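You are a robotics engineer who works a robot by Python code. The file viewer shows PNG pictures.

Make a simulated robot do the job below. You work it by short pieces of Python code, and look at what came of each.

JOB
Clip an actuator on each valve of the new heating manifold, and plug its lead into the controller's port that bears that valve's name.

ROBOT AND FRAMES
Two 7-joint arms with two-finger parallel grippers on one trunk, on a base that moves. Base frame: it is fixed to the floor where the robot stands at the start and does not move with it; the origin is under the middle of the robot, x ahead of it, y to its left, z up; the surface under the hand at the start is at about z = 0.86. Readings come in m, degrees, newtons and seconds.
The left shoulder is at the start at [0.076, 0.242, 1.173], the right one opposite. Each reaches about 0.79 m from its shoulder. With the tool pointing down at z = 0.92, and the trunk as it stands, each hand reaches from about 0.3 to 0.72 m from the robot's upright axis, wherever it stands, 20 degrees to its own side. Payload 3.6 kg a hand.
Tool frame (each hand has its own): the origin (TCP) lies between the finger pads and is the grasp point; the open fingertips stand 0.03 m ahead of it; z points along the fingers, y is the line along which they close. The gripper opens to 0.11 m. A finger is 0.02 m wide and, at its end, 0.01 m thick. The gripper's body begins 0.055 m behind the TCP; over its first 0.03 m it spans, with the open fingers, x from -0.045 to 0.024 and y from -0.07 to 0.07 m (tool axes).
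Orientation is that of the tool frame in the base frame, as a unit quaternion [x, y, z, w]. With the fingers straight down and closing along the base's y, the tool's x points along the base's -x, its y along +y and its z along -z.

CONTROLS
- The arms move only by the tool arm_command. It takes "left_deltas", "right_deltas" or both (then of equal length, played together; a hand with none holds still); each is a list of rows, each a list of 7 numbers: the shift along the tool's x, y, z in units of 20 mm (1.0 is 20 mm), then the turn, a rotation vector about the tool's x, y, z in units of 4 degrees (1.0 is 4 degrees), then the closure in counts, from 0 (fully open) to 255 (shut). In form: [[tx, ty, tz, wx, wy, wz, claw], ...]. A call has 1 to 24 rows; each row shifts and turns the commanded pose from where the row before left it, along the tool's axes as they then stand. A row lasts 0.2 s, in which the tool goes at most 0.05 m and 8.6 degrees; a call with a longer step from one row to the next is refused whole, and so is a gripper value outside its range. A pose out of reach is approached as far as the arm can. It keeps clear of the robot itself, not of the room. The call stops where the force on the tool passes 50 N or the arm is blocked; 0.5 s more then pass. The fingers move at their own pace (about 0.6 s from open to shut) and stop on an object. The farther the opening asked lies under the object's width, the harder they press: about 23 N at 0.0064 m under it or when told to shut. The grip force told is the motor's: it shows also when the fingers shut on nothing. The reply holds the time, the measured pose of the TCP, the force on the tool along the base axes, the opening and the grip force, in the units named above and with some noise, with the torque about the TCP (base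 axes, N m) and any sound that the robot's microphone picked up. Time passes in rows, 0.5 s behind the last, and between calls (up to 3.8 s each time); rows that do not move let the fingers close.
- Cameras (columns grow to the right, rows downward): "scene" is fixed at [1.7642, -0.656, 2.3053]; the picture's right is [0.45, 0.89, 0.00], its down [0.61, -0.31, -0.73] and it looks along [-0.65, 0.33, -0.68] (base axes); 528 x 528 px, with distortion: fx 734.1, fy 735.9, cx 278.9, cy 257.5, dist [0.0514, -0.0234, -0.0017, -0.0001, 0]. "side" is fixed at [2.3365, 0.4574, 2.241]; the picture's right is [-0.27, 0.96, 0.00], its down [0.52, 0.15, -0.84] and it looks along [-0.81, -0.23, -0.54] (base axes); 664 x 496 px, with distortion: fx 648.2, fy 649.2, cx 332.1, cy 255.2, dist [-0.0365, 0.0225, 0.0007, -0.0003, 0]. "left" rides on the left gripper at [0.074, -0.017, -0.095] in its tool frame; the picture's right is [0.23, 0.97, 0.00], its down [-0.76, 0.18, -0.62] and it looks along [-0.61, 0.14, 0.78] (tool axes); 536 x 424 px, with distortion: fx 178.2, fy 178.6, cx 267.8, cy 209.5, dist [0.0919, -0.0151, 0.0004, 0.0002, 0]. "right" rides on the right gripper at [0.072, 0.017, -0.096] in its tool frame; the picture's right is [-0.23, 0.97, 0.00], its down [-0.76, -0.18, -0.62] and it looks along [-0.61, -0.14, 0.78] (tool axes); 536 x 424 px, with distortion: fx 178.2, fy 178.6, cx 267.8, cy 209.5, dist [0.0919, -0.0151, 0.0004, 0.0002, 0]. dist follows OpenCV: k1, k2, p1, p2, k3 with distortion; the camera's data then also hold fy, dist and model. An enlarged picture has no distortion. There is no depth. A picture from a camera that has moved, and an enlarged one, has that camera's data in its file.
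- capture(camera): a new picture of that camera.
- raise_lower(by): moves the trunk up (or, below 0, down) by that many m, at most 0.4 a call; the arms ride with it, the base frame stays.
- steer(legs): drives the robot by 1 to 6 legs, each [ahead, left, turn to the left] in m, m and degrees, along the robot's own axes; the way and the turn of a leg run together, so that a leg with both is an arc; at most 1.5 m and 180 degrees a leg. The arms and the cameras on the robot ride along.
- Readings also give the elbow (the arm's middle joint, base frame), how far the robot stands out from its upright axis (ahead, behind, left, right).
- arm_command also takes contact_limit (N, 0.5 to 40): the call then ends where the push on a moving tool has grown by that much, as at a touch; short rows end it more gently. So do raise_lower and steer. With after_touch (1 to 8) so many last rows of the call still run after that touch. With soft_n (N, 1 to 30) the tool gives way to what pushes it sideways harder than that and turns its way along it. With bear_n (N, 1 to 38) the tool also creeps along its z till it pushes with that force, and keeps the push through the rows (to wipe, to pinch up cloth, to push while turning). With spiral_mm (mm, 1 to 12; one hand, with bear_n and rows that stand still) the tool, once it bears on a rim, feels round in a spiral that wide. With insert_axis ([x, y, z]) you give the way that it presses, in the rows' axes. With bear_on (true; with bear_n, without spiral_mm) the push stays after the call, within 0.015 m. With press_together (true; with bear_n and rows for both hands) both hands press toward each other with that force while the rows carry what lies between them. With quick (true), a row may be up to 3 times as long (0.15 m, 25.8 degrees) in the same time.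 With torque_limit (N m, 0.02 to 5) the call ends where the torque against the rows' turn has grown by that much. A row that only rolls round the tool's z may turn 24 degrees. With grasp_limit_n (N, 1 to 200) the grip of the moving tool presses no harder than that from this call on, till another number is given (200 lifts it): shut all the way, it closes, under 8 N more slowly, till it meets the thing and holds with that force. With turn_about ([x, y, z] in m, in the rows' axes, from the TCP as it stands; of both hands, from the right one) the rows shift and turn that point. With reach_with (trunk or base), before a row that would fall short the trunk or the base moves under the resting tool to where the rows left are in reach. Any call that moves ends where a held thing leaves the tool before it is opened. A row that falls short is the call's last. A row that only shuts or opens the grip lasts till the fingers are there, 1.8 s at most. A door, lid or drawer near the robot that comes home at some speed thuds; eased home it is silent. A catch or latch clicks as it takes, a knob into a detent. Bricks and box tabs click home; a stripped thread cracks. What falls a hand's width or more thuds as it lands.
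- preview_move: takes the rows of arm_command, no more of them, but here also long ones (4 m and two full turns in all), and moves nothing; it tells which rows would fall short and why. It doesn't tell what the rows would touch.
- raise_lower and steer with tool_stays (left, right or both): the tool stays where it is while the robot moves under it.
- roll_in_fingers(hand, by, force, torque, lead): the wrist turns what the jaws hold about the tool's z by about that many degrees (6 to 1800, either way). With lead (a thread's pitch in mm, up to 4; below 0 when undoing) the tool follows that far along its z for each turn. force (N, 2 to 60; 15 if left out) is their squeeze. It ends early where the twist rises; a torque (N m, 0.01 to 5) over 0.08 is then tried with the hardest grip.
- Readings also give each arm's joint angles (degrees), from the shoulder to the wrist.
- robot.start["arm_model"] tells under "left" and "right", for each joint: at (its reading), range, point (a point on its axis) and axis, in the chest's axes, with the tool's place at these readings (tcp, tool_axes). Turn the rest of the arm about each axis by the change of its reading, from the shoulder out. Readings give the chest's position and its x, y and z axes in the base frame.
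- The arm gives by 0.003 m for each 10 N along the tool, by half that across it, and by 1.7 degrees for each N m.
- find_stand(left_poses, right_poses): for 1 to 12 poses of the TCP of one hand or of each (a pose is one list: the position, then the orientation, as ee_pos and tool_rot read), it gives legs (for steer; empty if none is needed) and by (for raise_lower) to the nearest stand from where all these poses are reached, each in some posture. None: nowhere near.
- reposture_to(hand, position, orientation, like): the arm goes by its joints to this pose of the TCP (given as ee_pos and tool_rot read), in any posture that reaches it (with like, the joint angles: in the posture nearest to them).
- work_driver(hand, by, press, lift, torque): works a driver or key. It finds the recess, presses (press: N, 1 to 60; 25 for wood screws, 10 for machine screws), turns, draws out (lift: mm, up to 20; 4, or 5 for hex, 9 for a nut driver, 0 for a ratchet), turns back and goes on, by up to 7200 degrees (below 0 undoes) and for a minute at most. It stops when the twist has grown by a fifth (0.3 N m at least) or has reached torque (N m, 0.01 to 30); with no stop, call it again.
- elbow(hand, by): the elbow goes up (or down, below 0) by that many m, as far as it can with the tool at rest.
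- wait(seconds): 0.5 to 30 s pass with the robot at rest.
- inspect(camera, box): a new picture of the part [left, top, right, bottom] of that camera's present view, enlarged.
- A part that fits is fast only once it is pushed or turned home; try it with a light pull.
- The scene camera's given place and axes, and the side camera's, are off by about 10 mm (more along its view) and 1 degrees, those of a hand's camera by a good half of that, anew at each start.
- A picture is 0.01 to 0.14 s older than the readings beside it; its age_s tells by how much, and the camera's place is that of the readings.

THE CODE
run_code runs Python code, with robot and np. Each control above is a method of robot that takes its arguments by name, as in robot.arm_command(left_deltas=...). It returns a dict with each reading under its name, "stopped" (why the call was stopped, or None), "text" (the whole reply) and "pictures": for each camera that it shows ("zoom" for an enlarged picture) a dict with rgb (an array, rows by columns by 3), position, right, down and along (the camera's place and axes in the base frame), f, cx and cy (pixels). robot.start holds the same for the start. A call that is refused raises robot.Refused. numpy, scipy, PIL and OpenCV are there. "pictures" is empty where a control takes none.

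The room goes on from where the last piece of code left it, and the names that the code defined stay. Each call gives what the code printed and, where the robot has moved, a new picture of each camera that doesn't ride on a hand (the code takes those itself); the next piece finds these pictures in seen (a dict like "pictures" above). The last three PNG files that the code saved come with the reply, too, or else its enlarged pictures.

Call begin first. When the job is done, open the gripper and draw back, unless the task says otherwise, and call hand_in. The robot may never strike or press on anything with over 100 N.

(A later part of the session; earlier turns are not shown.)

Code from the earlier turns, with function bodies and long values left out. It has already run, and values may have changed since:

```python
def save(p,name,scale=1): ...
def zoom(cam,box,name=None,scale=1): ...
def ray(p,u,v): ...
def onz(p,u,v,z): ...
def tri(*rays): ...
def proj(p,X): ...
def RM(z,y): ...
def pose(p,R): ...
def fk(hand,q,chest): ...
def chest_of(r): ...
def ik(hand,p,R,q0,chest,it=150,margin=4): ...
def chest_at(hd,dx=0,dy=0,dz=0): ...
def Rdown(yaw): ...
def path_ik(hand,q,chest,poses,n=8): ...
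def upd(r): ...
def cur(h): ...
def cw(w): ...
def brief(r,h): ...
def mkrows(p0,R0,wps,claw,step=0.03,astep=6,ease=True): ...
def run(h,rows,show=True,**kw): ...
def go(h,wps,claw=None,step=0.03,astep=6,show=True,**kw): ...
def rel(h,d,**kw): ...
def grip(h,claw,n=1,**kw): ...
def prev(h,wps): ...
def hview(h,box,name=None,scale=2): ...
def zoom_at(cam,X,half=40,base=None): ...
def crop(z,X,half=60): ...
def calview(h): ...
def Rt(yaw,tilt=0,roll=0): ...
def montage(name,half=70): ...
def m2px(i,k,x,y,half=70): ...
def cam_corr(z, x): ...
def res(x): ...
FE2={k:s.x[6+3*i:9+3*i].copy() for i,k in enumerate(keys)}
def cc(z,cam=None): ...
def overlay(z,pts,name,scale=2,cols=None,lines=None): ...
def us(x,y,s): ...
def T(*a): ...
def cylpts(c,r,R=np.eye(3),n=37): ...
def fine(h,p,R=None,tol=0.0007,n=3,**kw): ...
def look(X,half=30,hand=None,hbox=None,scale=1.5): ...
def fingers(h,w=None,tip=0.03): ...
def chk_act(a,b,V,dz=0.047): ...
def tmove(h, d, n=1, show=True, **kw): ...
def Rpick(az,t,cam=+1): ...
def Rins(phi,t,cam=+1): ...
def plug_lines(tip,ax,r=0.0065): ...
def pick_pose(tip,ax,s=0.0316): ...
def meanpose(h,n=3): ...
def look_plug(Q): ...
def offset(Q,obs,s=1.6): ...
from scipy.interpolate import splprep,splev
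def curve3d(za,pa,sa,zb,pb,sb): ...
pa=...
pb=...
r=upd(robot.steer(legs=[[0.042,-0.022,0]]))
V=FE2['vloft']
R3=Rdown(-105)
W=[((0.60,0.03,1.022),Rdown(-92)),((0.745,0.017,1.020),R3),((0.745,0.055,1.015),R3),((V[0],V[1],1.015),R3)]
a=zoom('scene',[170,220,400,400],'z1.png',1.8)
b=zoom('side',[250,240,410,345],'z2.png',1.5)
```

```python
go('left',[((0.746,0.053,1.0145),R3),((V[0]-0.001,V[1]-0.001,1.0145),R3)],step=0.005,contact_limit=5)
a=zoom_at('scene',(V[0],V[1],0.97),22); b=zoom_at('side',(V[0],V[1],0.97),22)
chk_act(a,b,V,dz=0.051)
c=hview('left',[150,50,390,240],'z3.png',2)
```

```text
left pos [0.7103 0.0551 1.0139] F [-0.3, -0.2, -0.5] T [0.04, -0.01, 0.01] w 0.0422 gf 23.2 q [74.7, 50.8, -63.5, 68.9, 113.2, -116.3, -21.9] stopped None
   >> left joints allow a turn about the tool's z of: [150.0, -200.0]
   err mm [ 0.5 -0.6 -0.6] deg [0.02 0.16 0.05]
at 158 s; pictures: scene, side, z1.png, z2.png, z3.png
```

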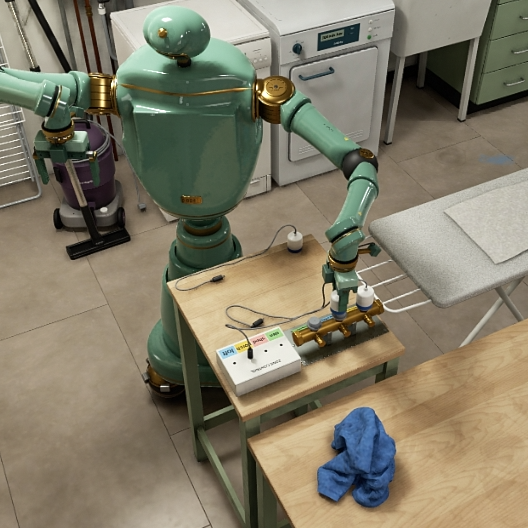

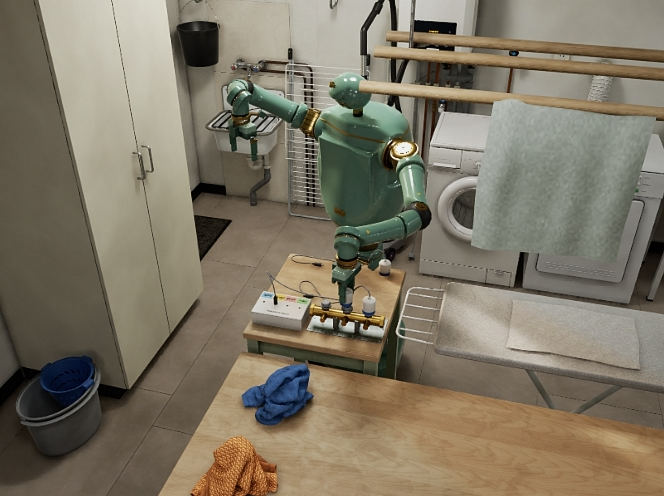

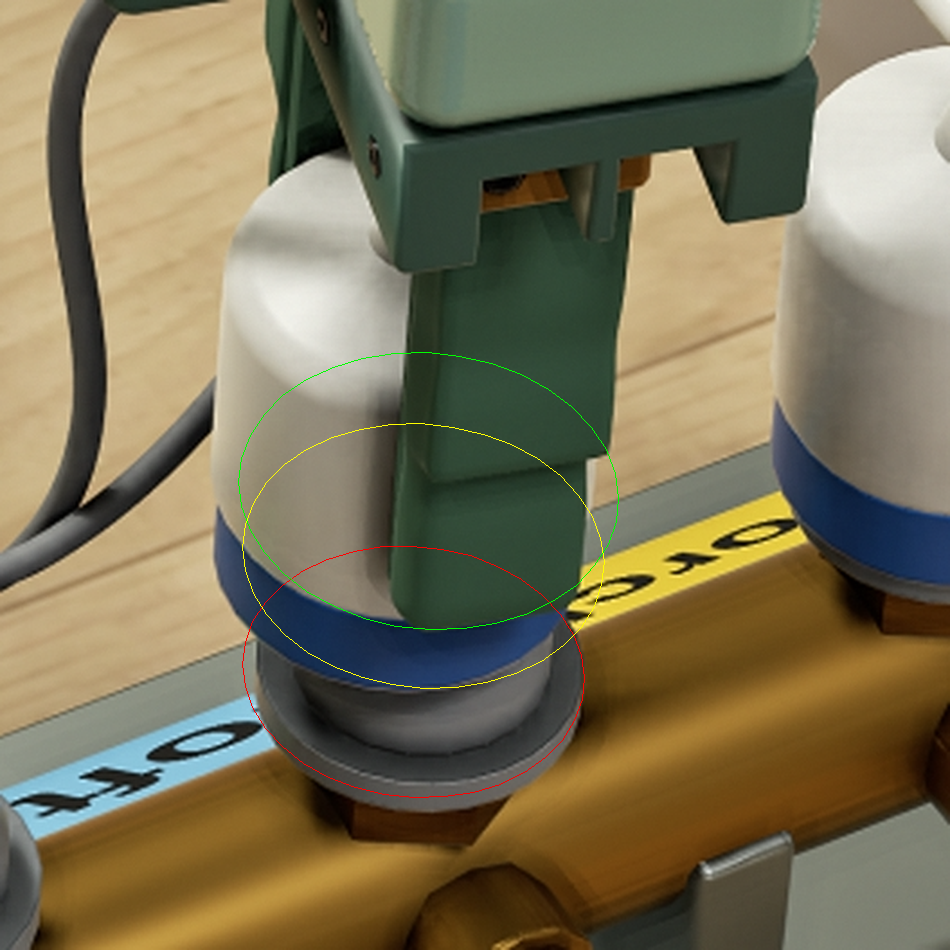

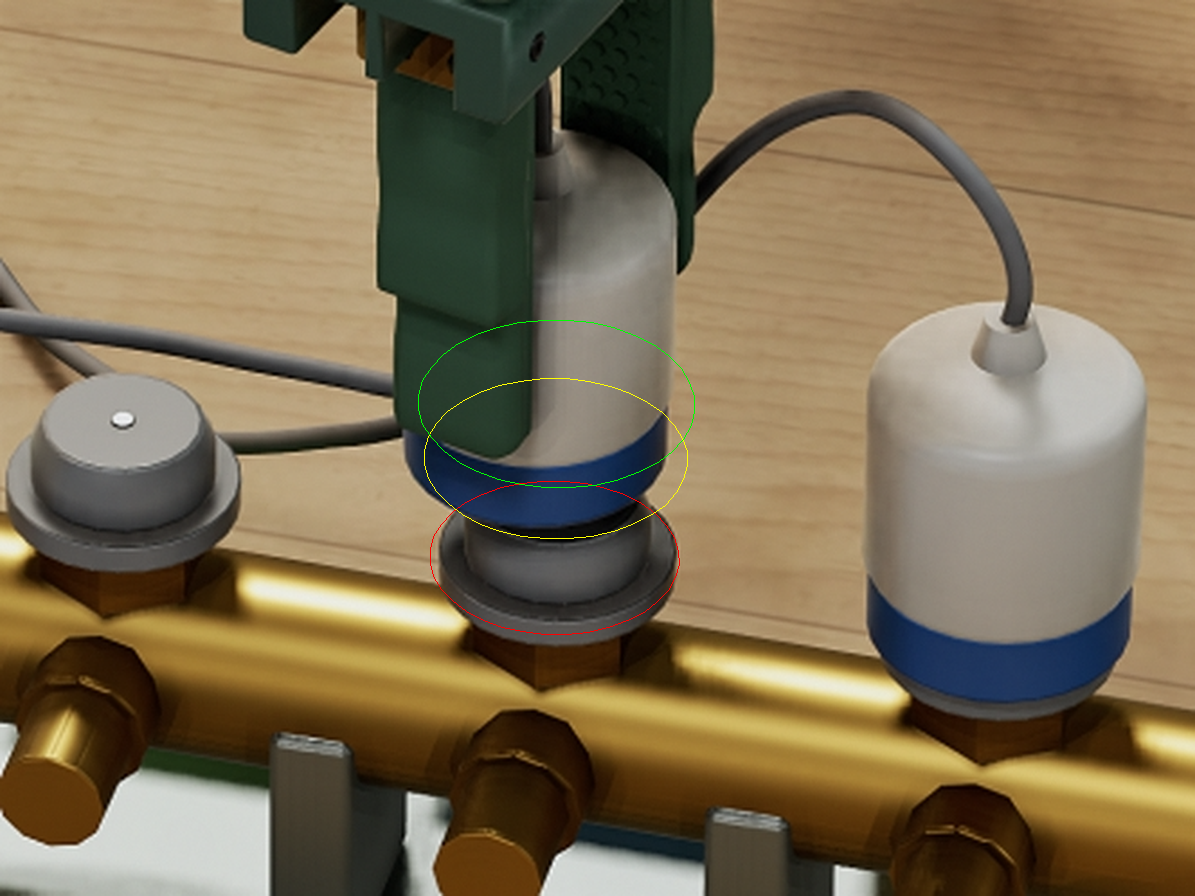

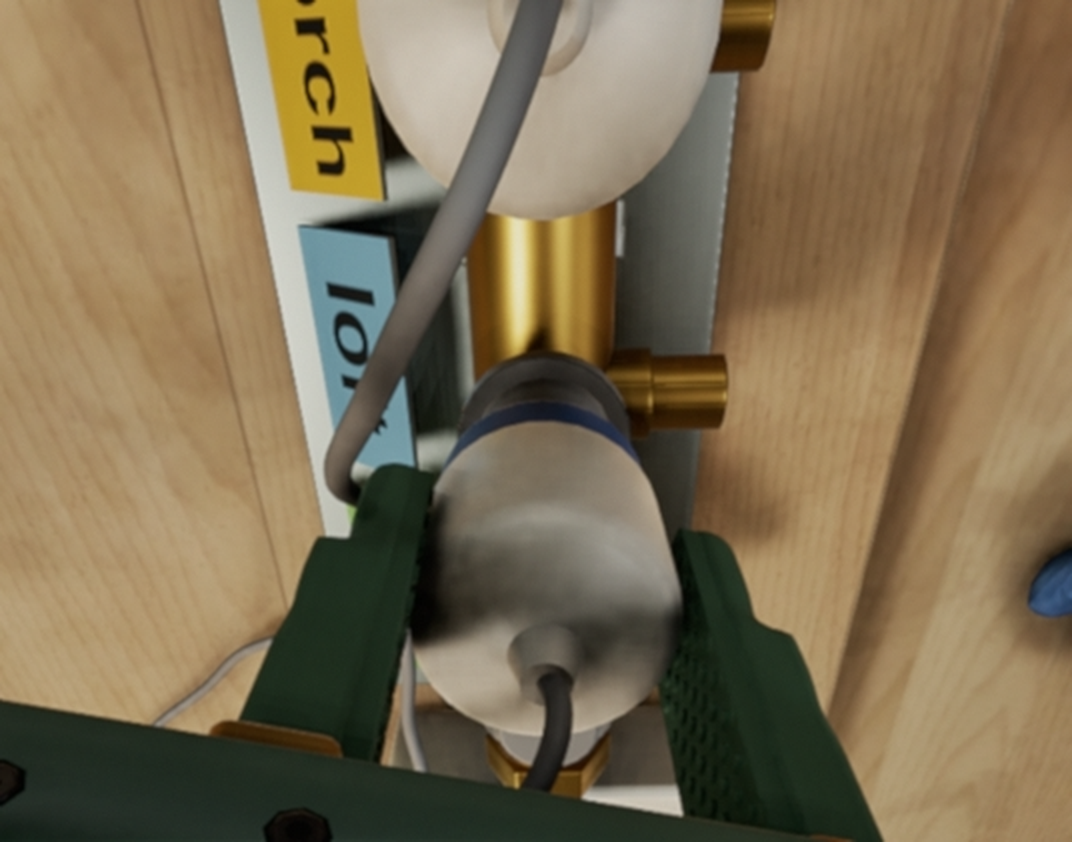

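```python
tmove('left',(0.0007,0.0041,0),2)
a=zoom_at('scene',(V[0],V[1],0.97),22); b=zoom_at('side',(V[0],V[1],0.97),22)
chk_act(a,b,V,dz=0.051)
```

```text
left pos [0.7105 0.0599 1.014 ] F [0.2, -0.5, -0.6] T [0.04, -0.01, 0.01] w 0.0422 gf 23.3 q [74.5, 51.5, -63.4, 69.4, 113.3, -116.2, -22.1] stopped None
   >> left joints allow a turn about the tool's z of: [150.0, -200.0]
at 159 s; pictures: scene, side, z1.png, z2.png
```

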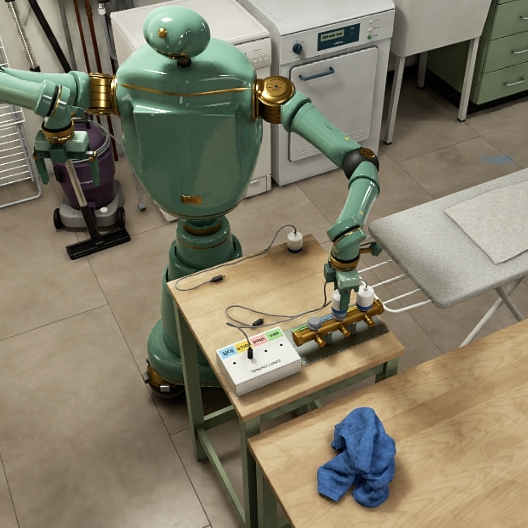

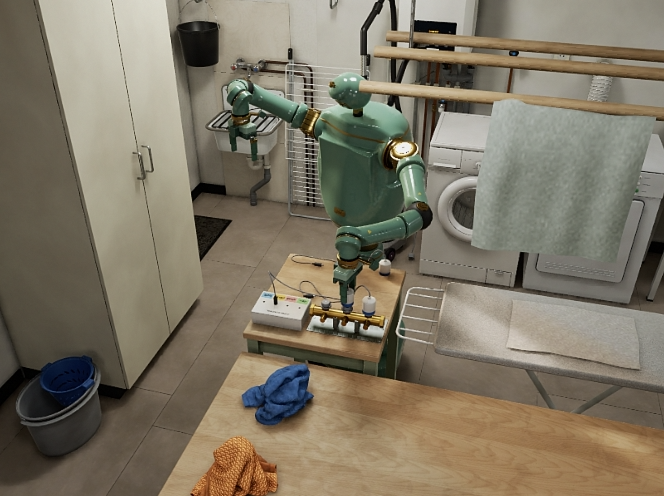

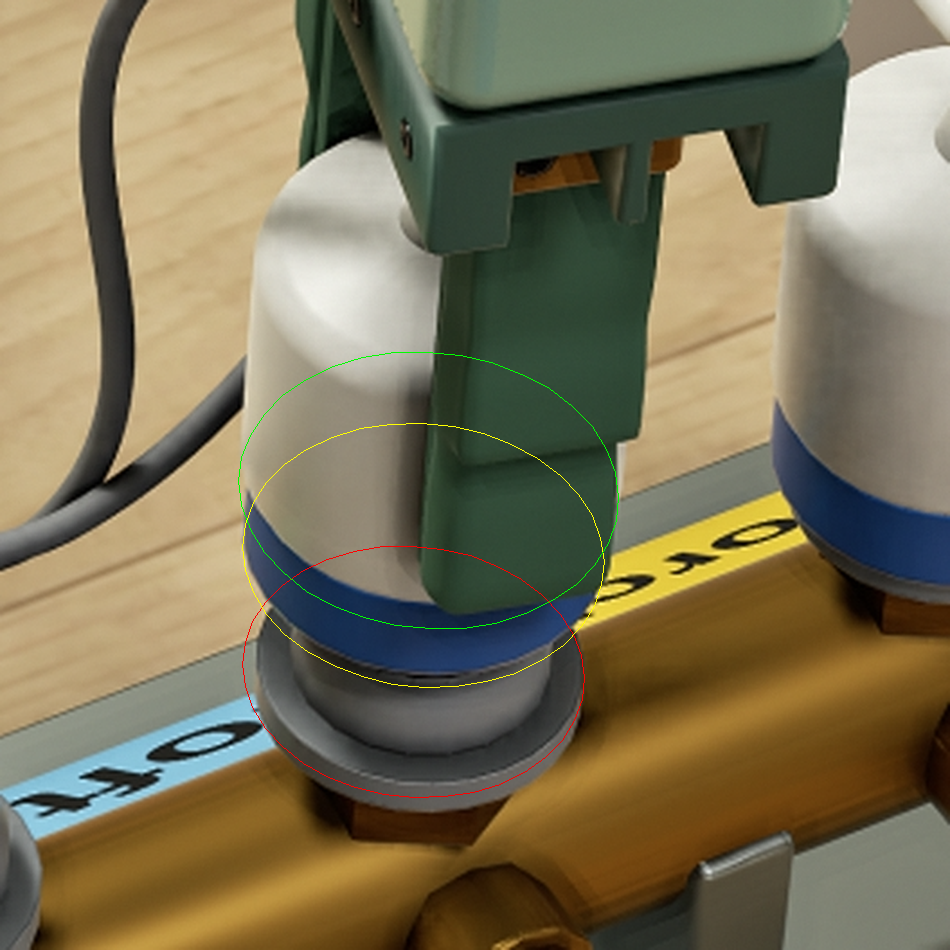

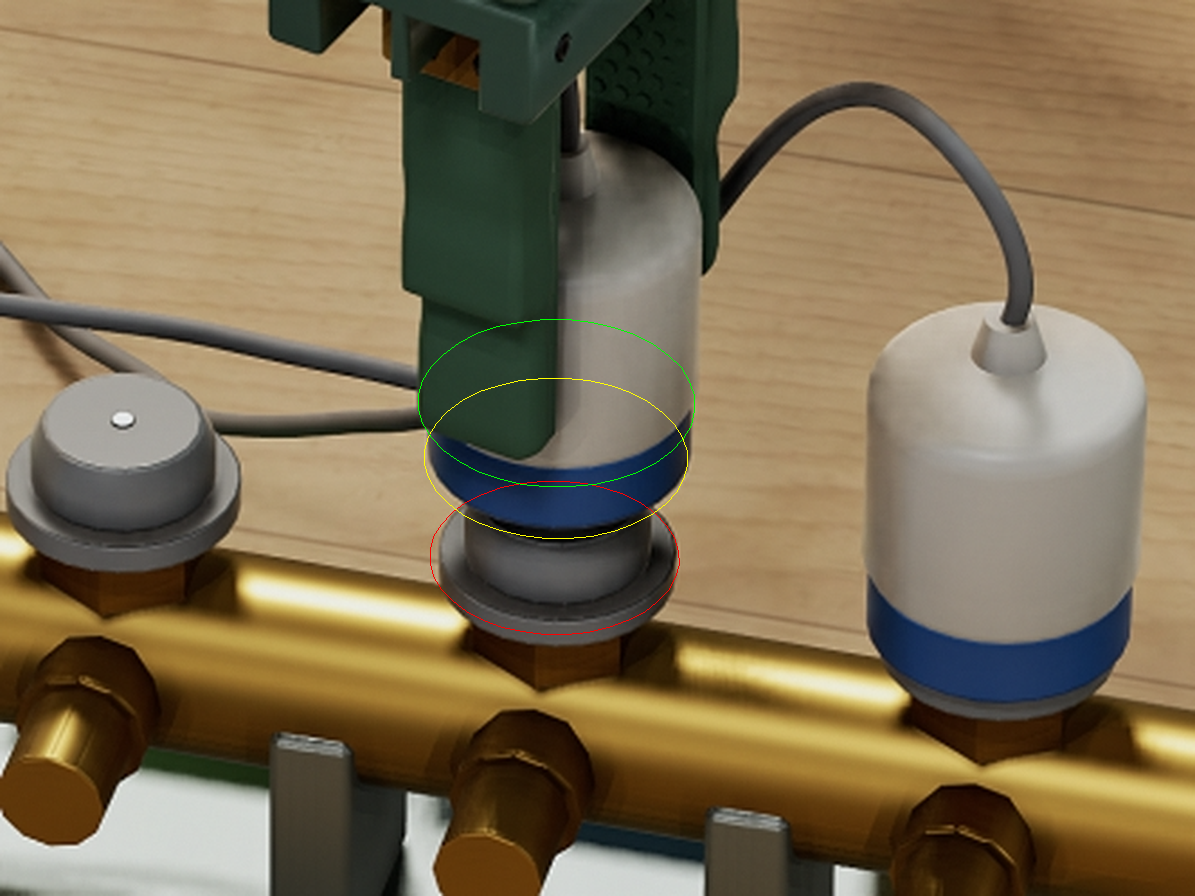

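```python
tmove('left',(0.0006,0,0),1,show=False)
r=tmove('left',(0,0,-0.030),18,contact_limit=12)
a=zoom_at('scene',(V[0],V[1],0.97),22); b=zoom_at('side',(V[0],V[1],0.97),22); save(a,'z1.png',1.5); save(b,'z2.png',1.5)
```

```text
left pos [0.7111 0.0589 0.9944] F [-1.5, 2.2, 1.4] T [-0.03, -0.01, 0.05] w 0.0422 gf 23.5 q [72.4, 50.7, -62.9, 68.0, 110.6, -113.2, -24.5] stopped stopped in row 17 (left hand): the force on the tool changed by as much as was asked; the commanded pose now lies on the row's line, as far along as the tool got
   >> left joints allow a turn about the tool's z of: [150.0, -200.0] | heard: snap | stopped in row 17 (left hand): the force on the tool changed by as much as was asked; the commanded pose now lies on the row's line, as far along as the tool got
at 163 s; pictures: scene, side, z1.png, z2.png
```

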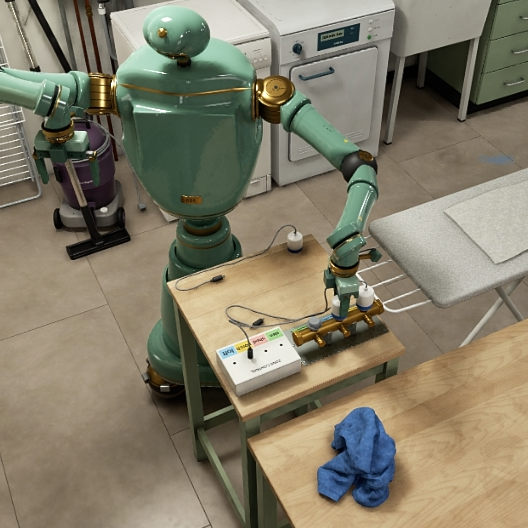

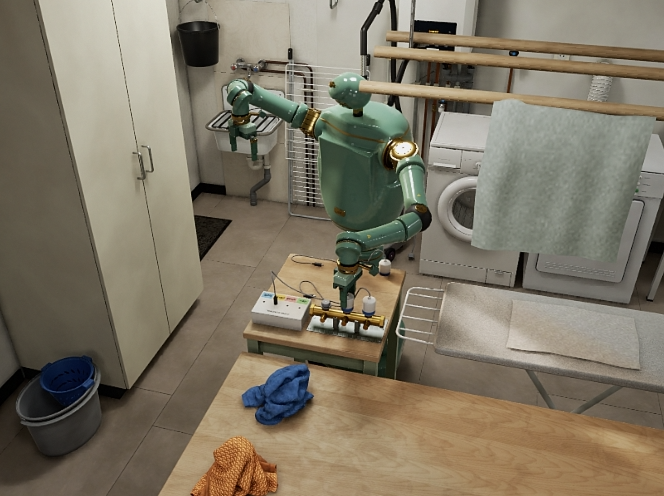

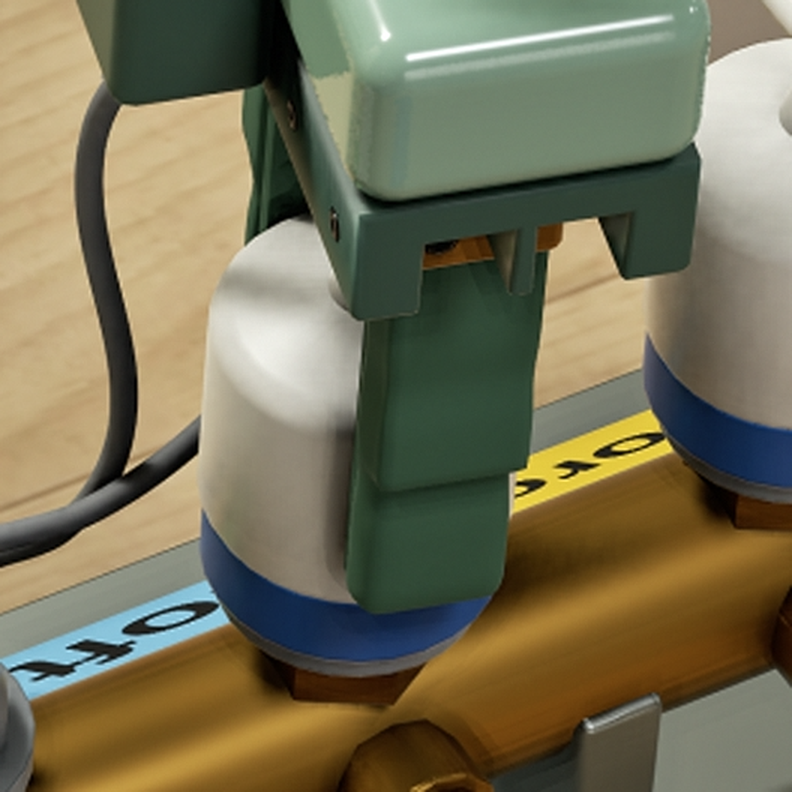

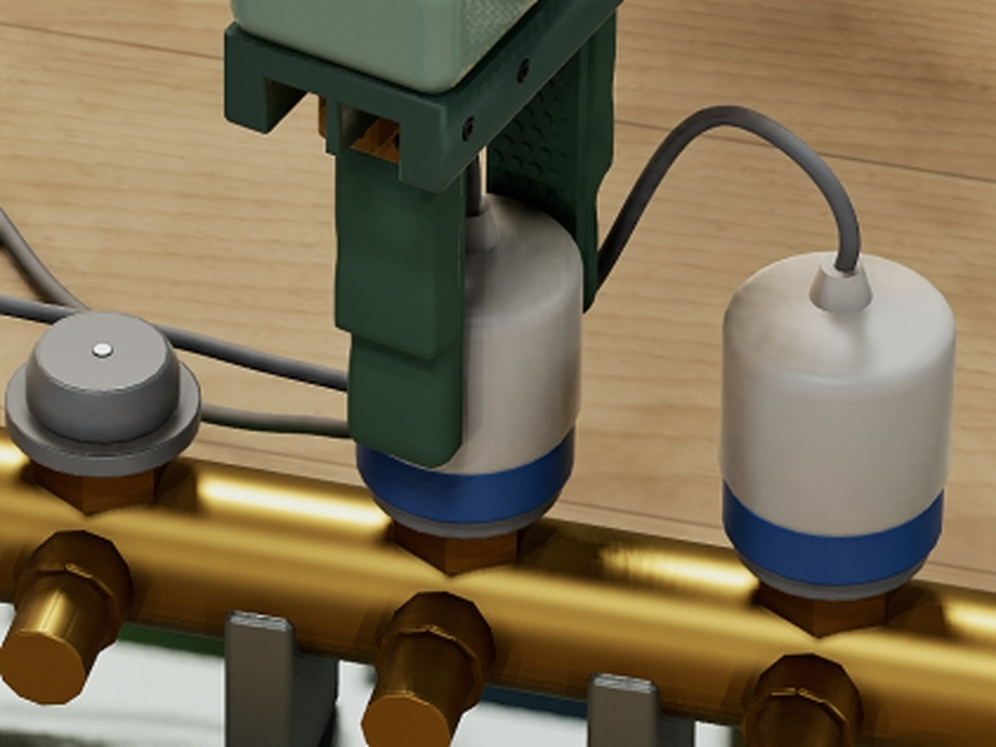

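```python
def pull_test(h,lim=-4.5,step=0.0012,n=8):
    tot=0
    for i in range(n):
        r0=tmove(h,(0,0,step),2,show=False); tot+=step
        r=upd(robot.wait(seconds=0.5)); print(r[h+'_wrist_force'],r[h+'_ee_pos'],[l for l in (r0['text']+'\n'+r['text']).split('\n') if 'heard' in l])
        if r[h+'_wrist_force'][2]<lim: break
    return tot
pull_test('left',-5)
tmove('left',(0,0,-0.0025),2)
grip('left',cw(0.058),2)
tmove('left',(0,0,0.10),10,contact_limit=4)
go('left',[((0.56,-0.03,1.10),Rdown(-105))])
upd(robot.wait(seconds=0.5))
X=(0.57,-0.11,0.88)
a=zoom_at('scene',X,60); b=zoom_at('side',X,50); save(a,'z1.png',2); save(b,'z2.png',1.6)
go('left',[((0.56,-0.11,1.03),Rdown(-105))],claw=0)
upd(robot.wait(seconds=0.5))
c=hview('left',[150,30,390,230],'z3.png',2)
```

```text
[-2.8, 0.6, -1.3] [0.7111, 0.0589, 0.9944] []
[0.2, -0.7, -4.0] [0.711, 0.0589, 0.9944] []
[-3.2, 0.6, -6.1] [0.7111, 0.0589, 0.9944] []
left pos [0.7111 0.0589 0.9944] F [-3.0, 0.3, -2.7] T [0.05, -0.03, 0.04] w 0.0422 gf 23.4 q [72.4, 50.7, -62.9, 68.0, 110.6, -113.3, -24.4] stopped None
   >> left joints allow a turn about the tool's z of: [150.0, -200.0]
left pos [0.7115 0.0591 0.9945] F [0.2, -0.1, -0.3] T [-0.04, 0.04, -0.01] w 0.0583 gf 0.1 q [72.4, 50.6, -62.9, 67.8, 110.6, -113.3, -24.5] stopped None
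   >> left joints allow a turn about the tool's z of: [150.0, -200.0]
left pos [0.7135 0.0587 1.0939] F [0.0, 0.2, 0.0] T [-0.02, 0.0, -0.01] w 0.0583 gf 0.1 q [84.8, 51.6, -65.0, 68.9, 124.1, -129.2, -14.2] stopped None
   >> left joints allow a turn about the tool's z of: [170.0, -200.0]
left pos [ 0.5572 -0.0305  1.1006] F [-0.4, -0.1, 0.3] T [0.05, 0.02, -0.03] w 0.0583 gf 0.1 q [88.9, 54.1, -74.7, 106.5, 133.3, -125.6, 21.0] stopped None
   >> left joints allow a turn about the tool's z of: [220.0, -180.0]
   err mm [-2.8 -0.5  0.6] deg [ 0.14 -0.18  0.21]
left pos [ 0.5614 -0.1101  1.0276] F [0.2, -0.1, -0.5] T [0.01, -0.01, -0.02] w 0.1102 gf 0.0 q [80.6, 39.6, -75.4, 95.2, 118.8, -118.2, 18.3] stopped None
   >> left joints allow a turn about the tool's z of: [210.0, -180.0]
   err mm [ 1.4 -0.1 -2.4] deg [-0.09 -0.07  0.14]
at 176 s; pictures: scene, side, z1.png, z2.png, z3.png
```

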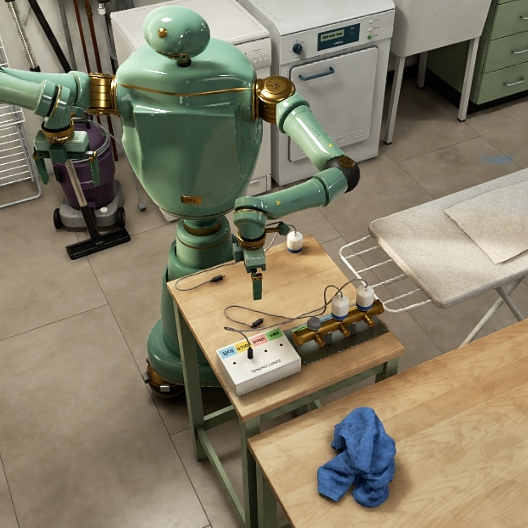

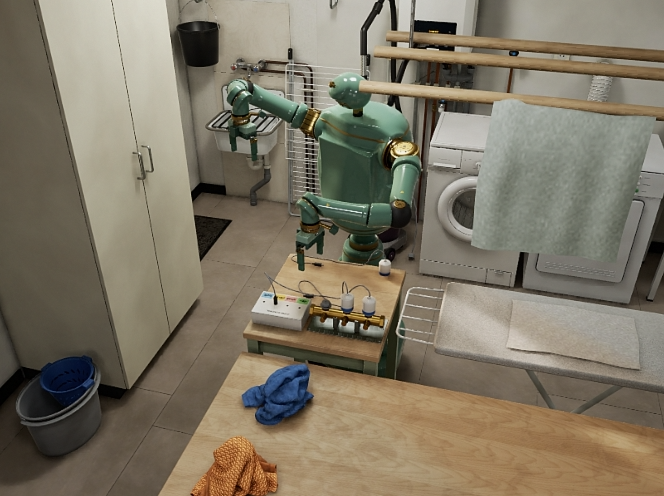

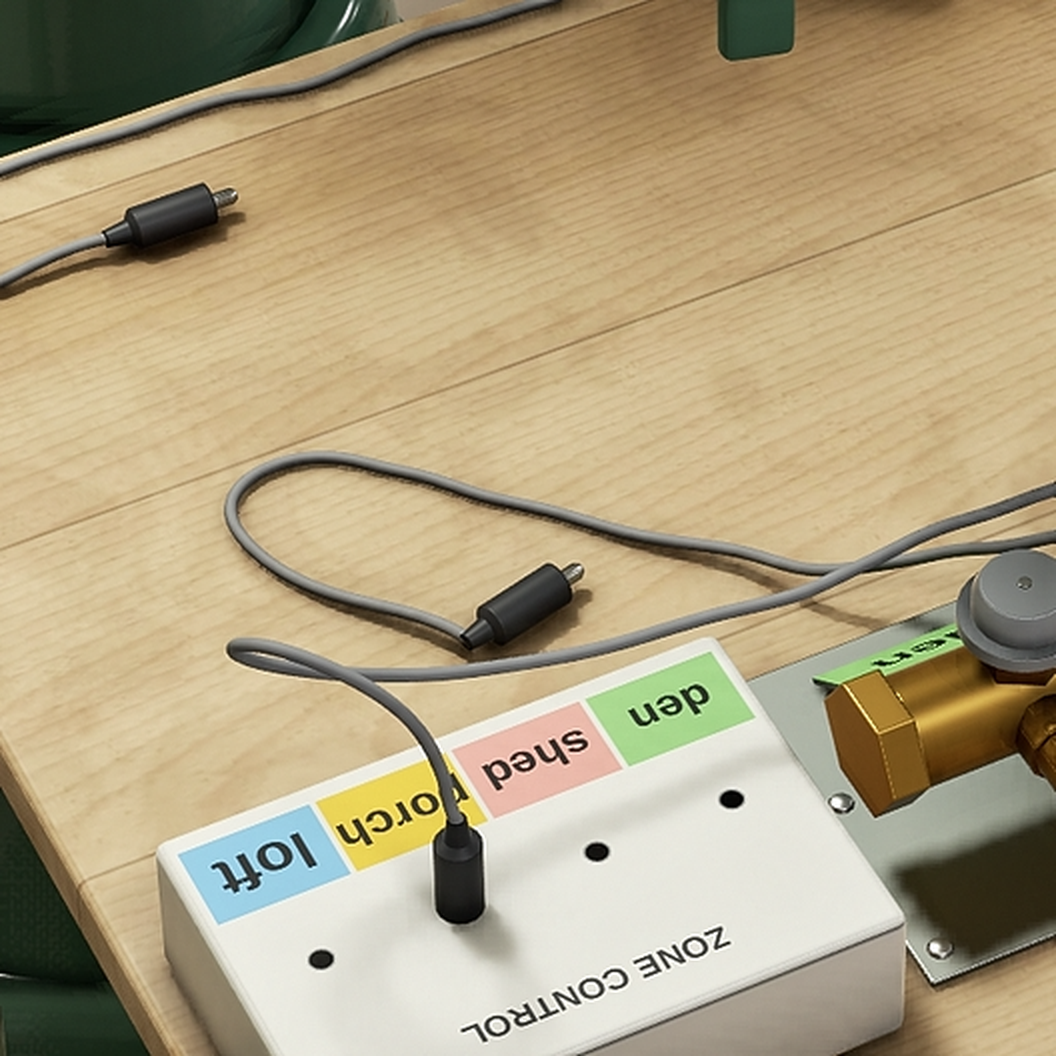

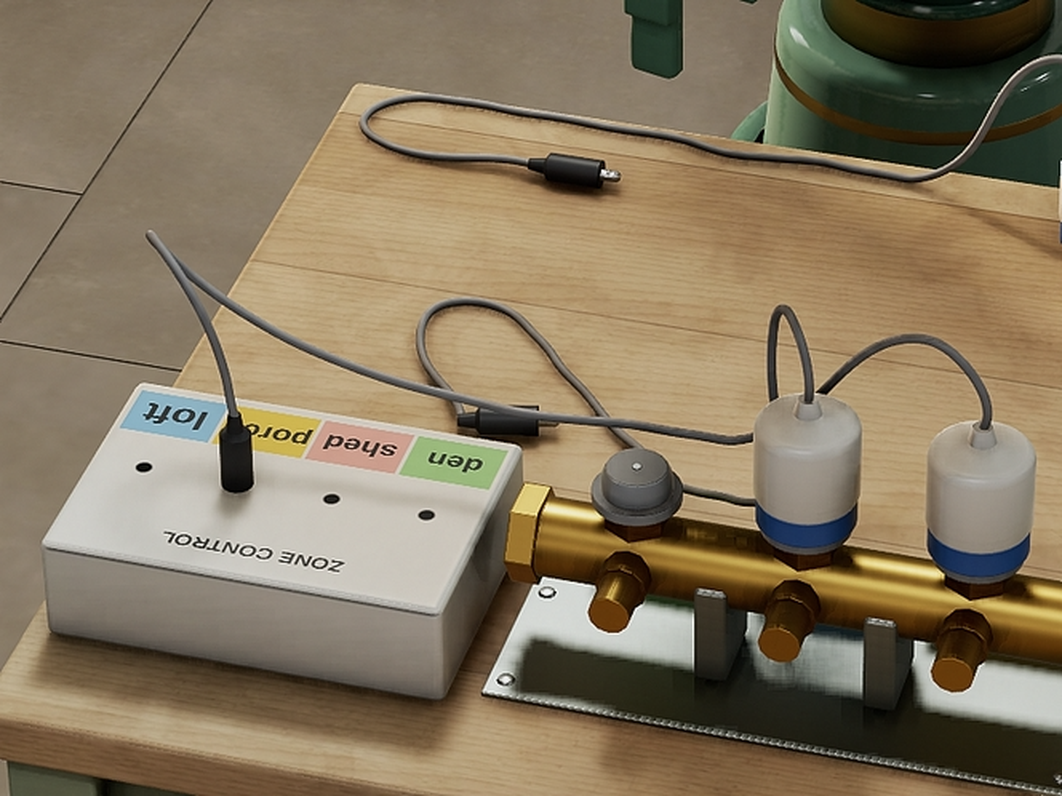

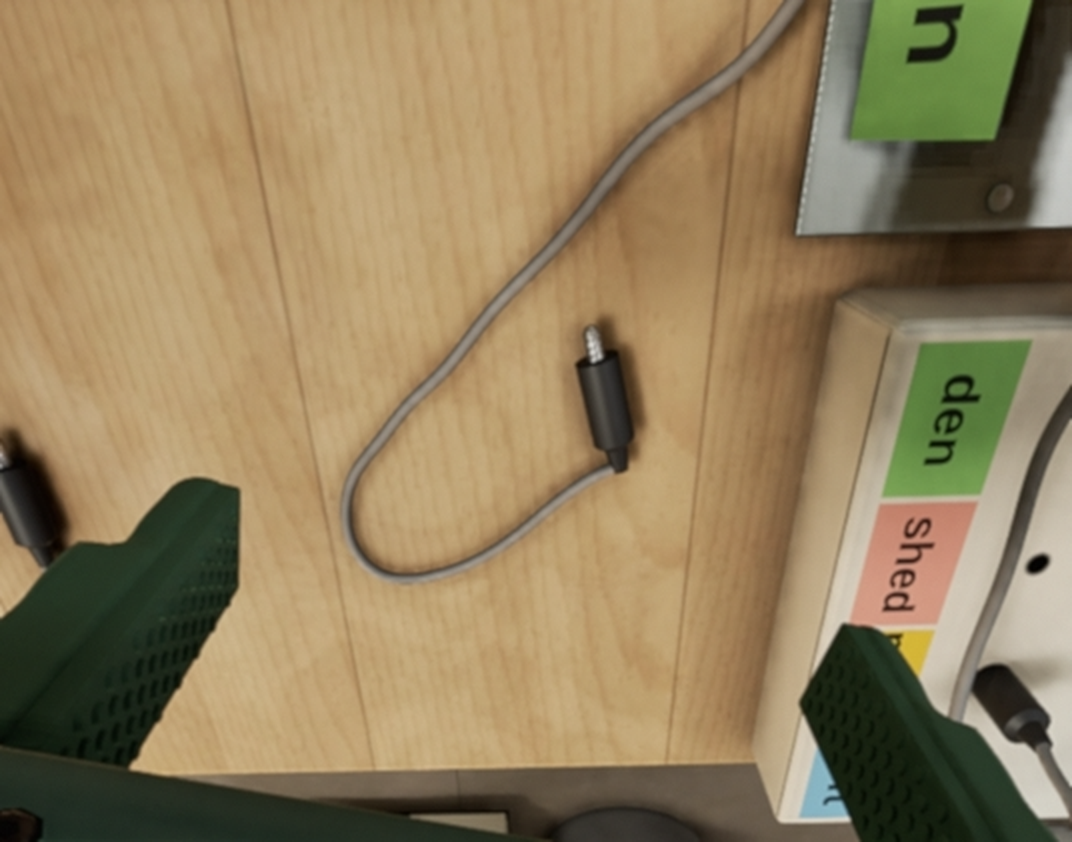

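```python
print(T((c,590,326,2),(a,583,568,2)),T((c,621,470,2),(a,465,641,2)))
tip2=onz(cc(c),*us(590,326,2),0.8665); bk2=onz(cc(c),*us(621,470,2),0.8665); ax=tip2-bk2; print(tip2,bk2,np.linalg.norm(ax)); ax/=np.linalg.norm(ax); print(np.degrees(np.arctan2(ax[1],ax[0])))
Pp,Rp=pick_pose(tip2,ax); print(Pp)
prev('left',[(Pp+[-0.015,0,0.10],Rp),(Pp+[0,0,0.02],Rp),(Pp,Rp)])
go('left',[(Pp+[-0.02,0.01,0.11],Rp)],claw=cw(0.028),step=0.015)
go('left',[(Pp+[-0.02,0.0,0.03],Rp),(Pp+[0,0,0.02],Rp)],step=0.01,contact_limit=4)
upd(robot.wait(seconds=0.5))
c2=hview('left',[190,80,350,220])
overlay(c2,[],'z1.png',2,lines=[(proj(cc(c2),L),'red') for L in plug_lines(tip2,ax)]+[(proj(cc(c2),L),'cyan') for L in fingers('left')])
a=zoom_at('scene',Pp+[0.03,0,0.03],50); save(a,'z2.png',1.6)
```

```text
(array([ 0.5768, -0.0895,  0.8676]), [0.0004, 0.0004]) (array([ 0.5876, -0.1336,  0.8677]), [0.0007, 0.0007])
[ 0.5771 -0.0894  0.8665] [ 0.5881 -0.1334  0.8665] 0.04530048113234245
104.06699353840955
[ 0.5857 -0.1236  0.8914]
every row is in reach
left pos [ 0.5659 -0.1128  1.0043] F [0.0, 0.0, -0.6] T [0.01, 0.0, -0.03] w 0.0282 gf 0.0 q [91.5, 23.6, -98.3, 72.0, 138.5, -131.8, 50.6] stopped None
   >> left joints allow a turn about the tool's z of: [240.0, -150.0]
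   err mm [0.2 0.8 2.9] deg [-0.03 -0.36 -0.09]
left pos [ 0.5843 -0.1238  0.9097] F [-0.3, -0.2, -0.1] T [0.01, 0.0, 0.0] w 0.0282 gf 0.0 q [78.6, 15.7, -92.4, 53.1, 121.3, -124.3, 36.1] stopped None
   >> left joints allow a turn about the tool's z of: [220.0, -150.0]
   err mm [-1.4 -0.2 -1.7] deg [ 0.15  0.27 -0.2 ]
at 183 s; pictures: scene, side, z1.png, z2.png
```

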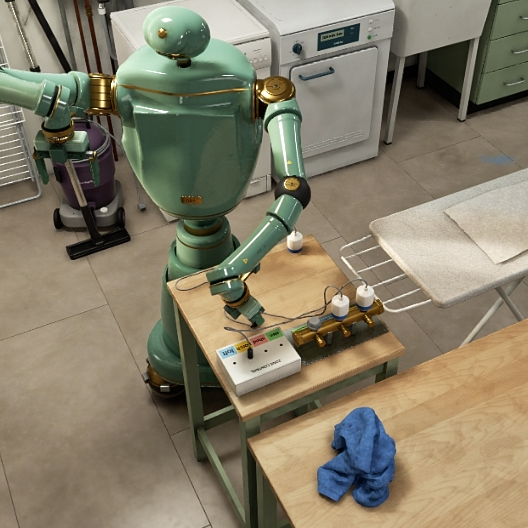

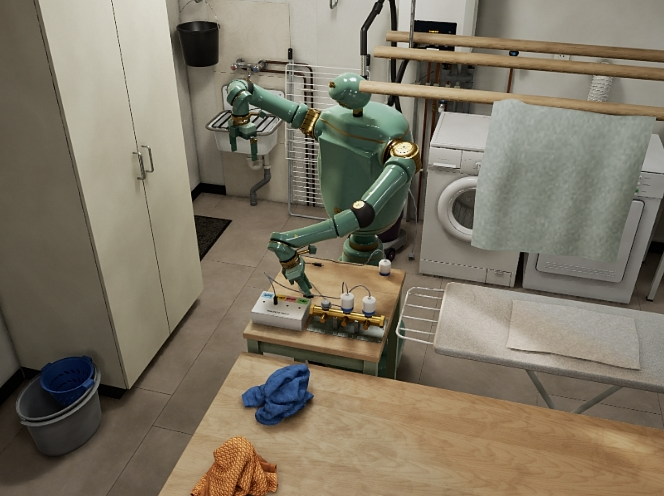

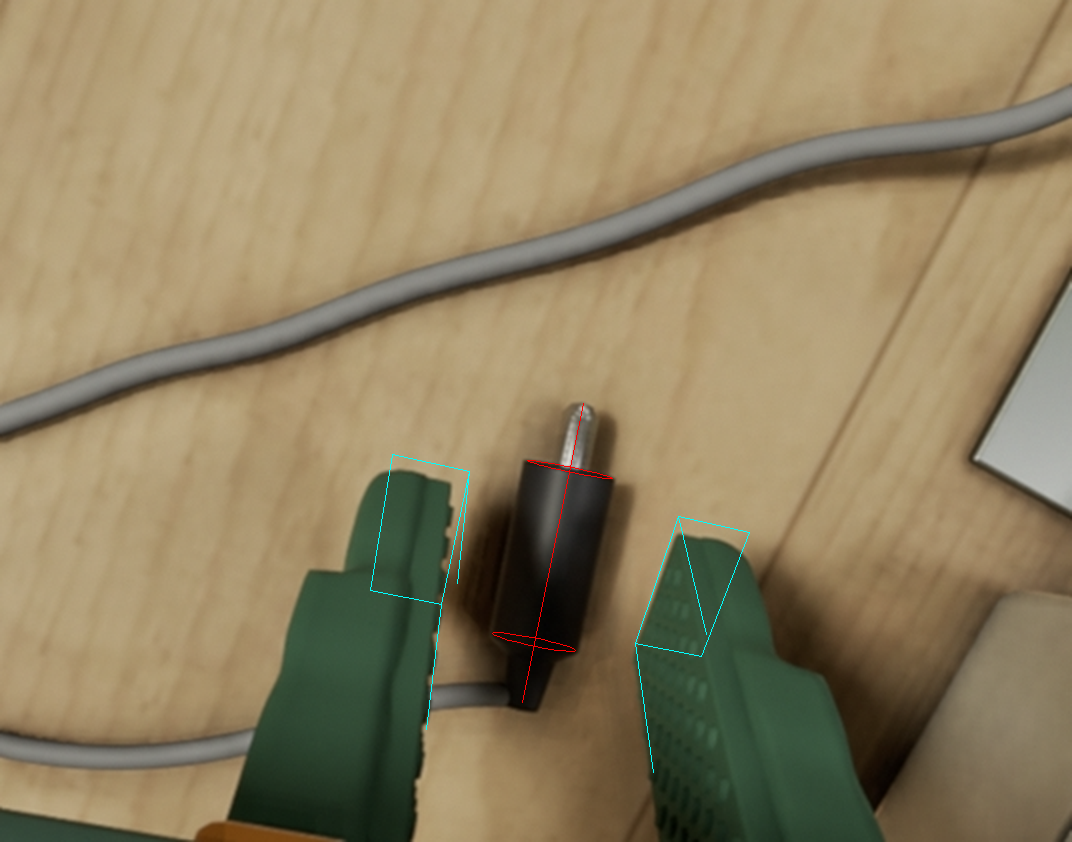

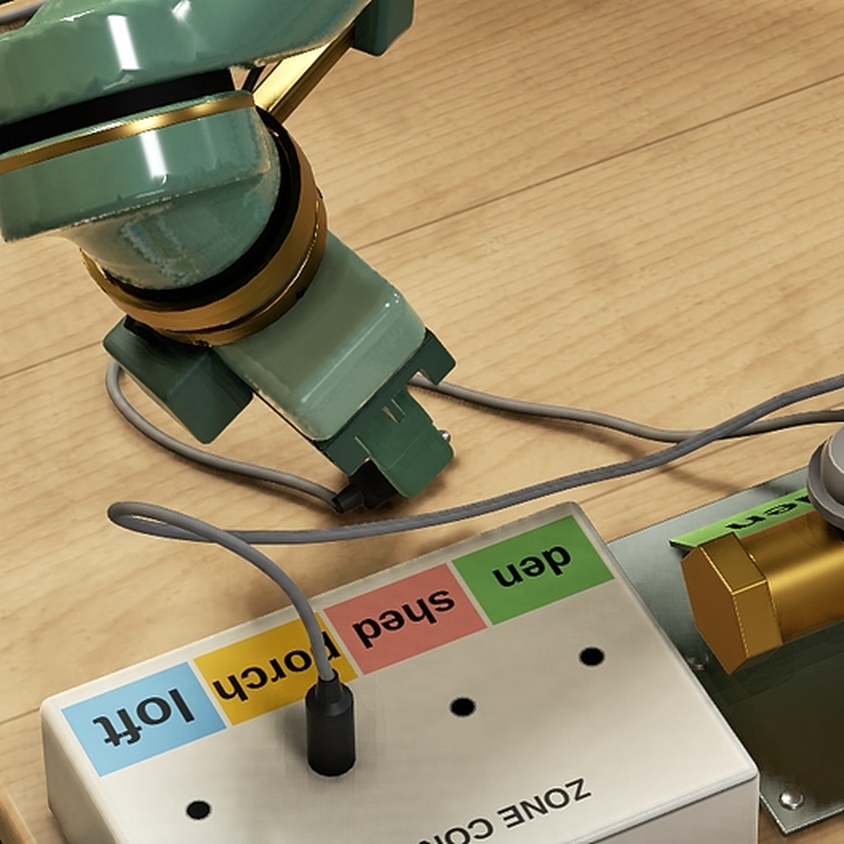

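```python
n=Rp[:,1]
tmove('left',n*0.0022+[0,0,-0.006],2)
r=tmove('left',(0,0,-0.018),15,contact_limit=3)
tmove('left',(0,0,0.0004))
grip('left',cw(0.016),2)
grip('left',255,2)
c3=hview('left',[190,80,350,220],'z1.png',1.5)
tmove('left',(-0.008,0,0.03),5)
c4=hview('left',[190,80,350,220],'z2.png',2)
a=zoom_at('scene',cur('left')[0],45);save(a,'z3.png',1.6)
```

```text
left pos [ 0.5862 -0.1247  0.9041] F [-1.1, 0.6, 0.7] T [0.01, 0.0, -0.01] w 0.0282 gf 0.1 q [78.0, 15.1, -92.1, 51.2, 120.0, -123.3, 34.4] stopped None
   >> left joints allow a turn about the tool's z of: [210.0, -160.0]
left pos [ 0.5873 -0.1229  0.8917] F [-1.1, 1.3, 2.7] T [0.02, 0.01, 0.01] w 0.0282 gf 0.2 q [76.6, 13.9, -91.8, 48.6, 117.7, -121.6, 32.2] stopped stopped in row 13 (left hand): the force on the tool changed by as much as was asked; the commanded pose now lies on the row's line, as far along as the tool got
   >> left joints allow a turn about the tool's z of: [210.0, -150.0] | stopped in row 13 (left hand): the force on the tool changed by as much as was asked; the commanded pose now lies on the row's line, as far along as the tool got
left pos [ 0.5874 -0.1231  0.891 ] F [0.8, 0.6, -0.1] T [0.01, -0.03, -0.01] w 0.0283 gf 0.0 q [76.7, 14.2, -91.8, 49.3, 117.9, -121.7, 32.6] stopped None
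   >> left joints allow a turn about the tool's z of: [210.0, -150.0]
left pos [ 0.5866 -0.1226  0.893 ] F [0.1, 0.5, -0.3] T [-0.01, -0.01, -0.03] w 0.0162 gf 0.1 q [76.7, 14.4, -91.6, 49.3, 117.9, -121.5, 32.2] stopped None
   >> left joints allow a turn about the tool's z of: [210.0, -150.0]
left pos [ 0.5865 -0.1226  0.8928] F [-0.5, 0.2, 0.6] T [0.01, -0.01, -0.02] w 0.013 gf 22.9 q [76.6, 14.4, -91.6, 49.3, 118.0, -121.5, 32.2] stopped None
   >> left joints allow a turn about the tool's z of: [210.0, -150.0]
left pos [ 0.5791 -0.1248  0.9226] F [0.7, 0.6, 0.2] T [0.02, -0.04, 0.01] w 0.013 gf 22.4 q [79.9, 17.4, -92.5, 57.1, 123.7, -125.8, 39.0] stopped None
   >> left joints allow a turn about the tool's z of: [230.0, -150.0]
at 190 s; pictures: scene, side, z1.png, z2.png, z3.png
```

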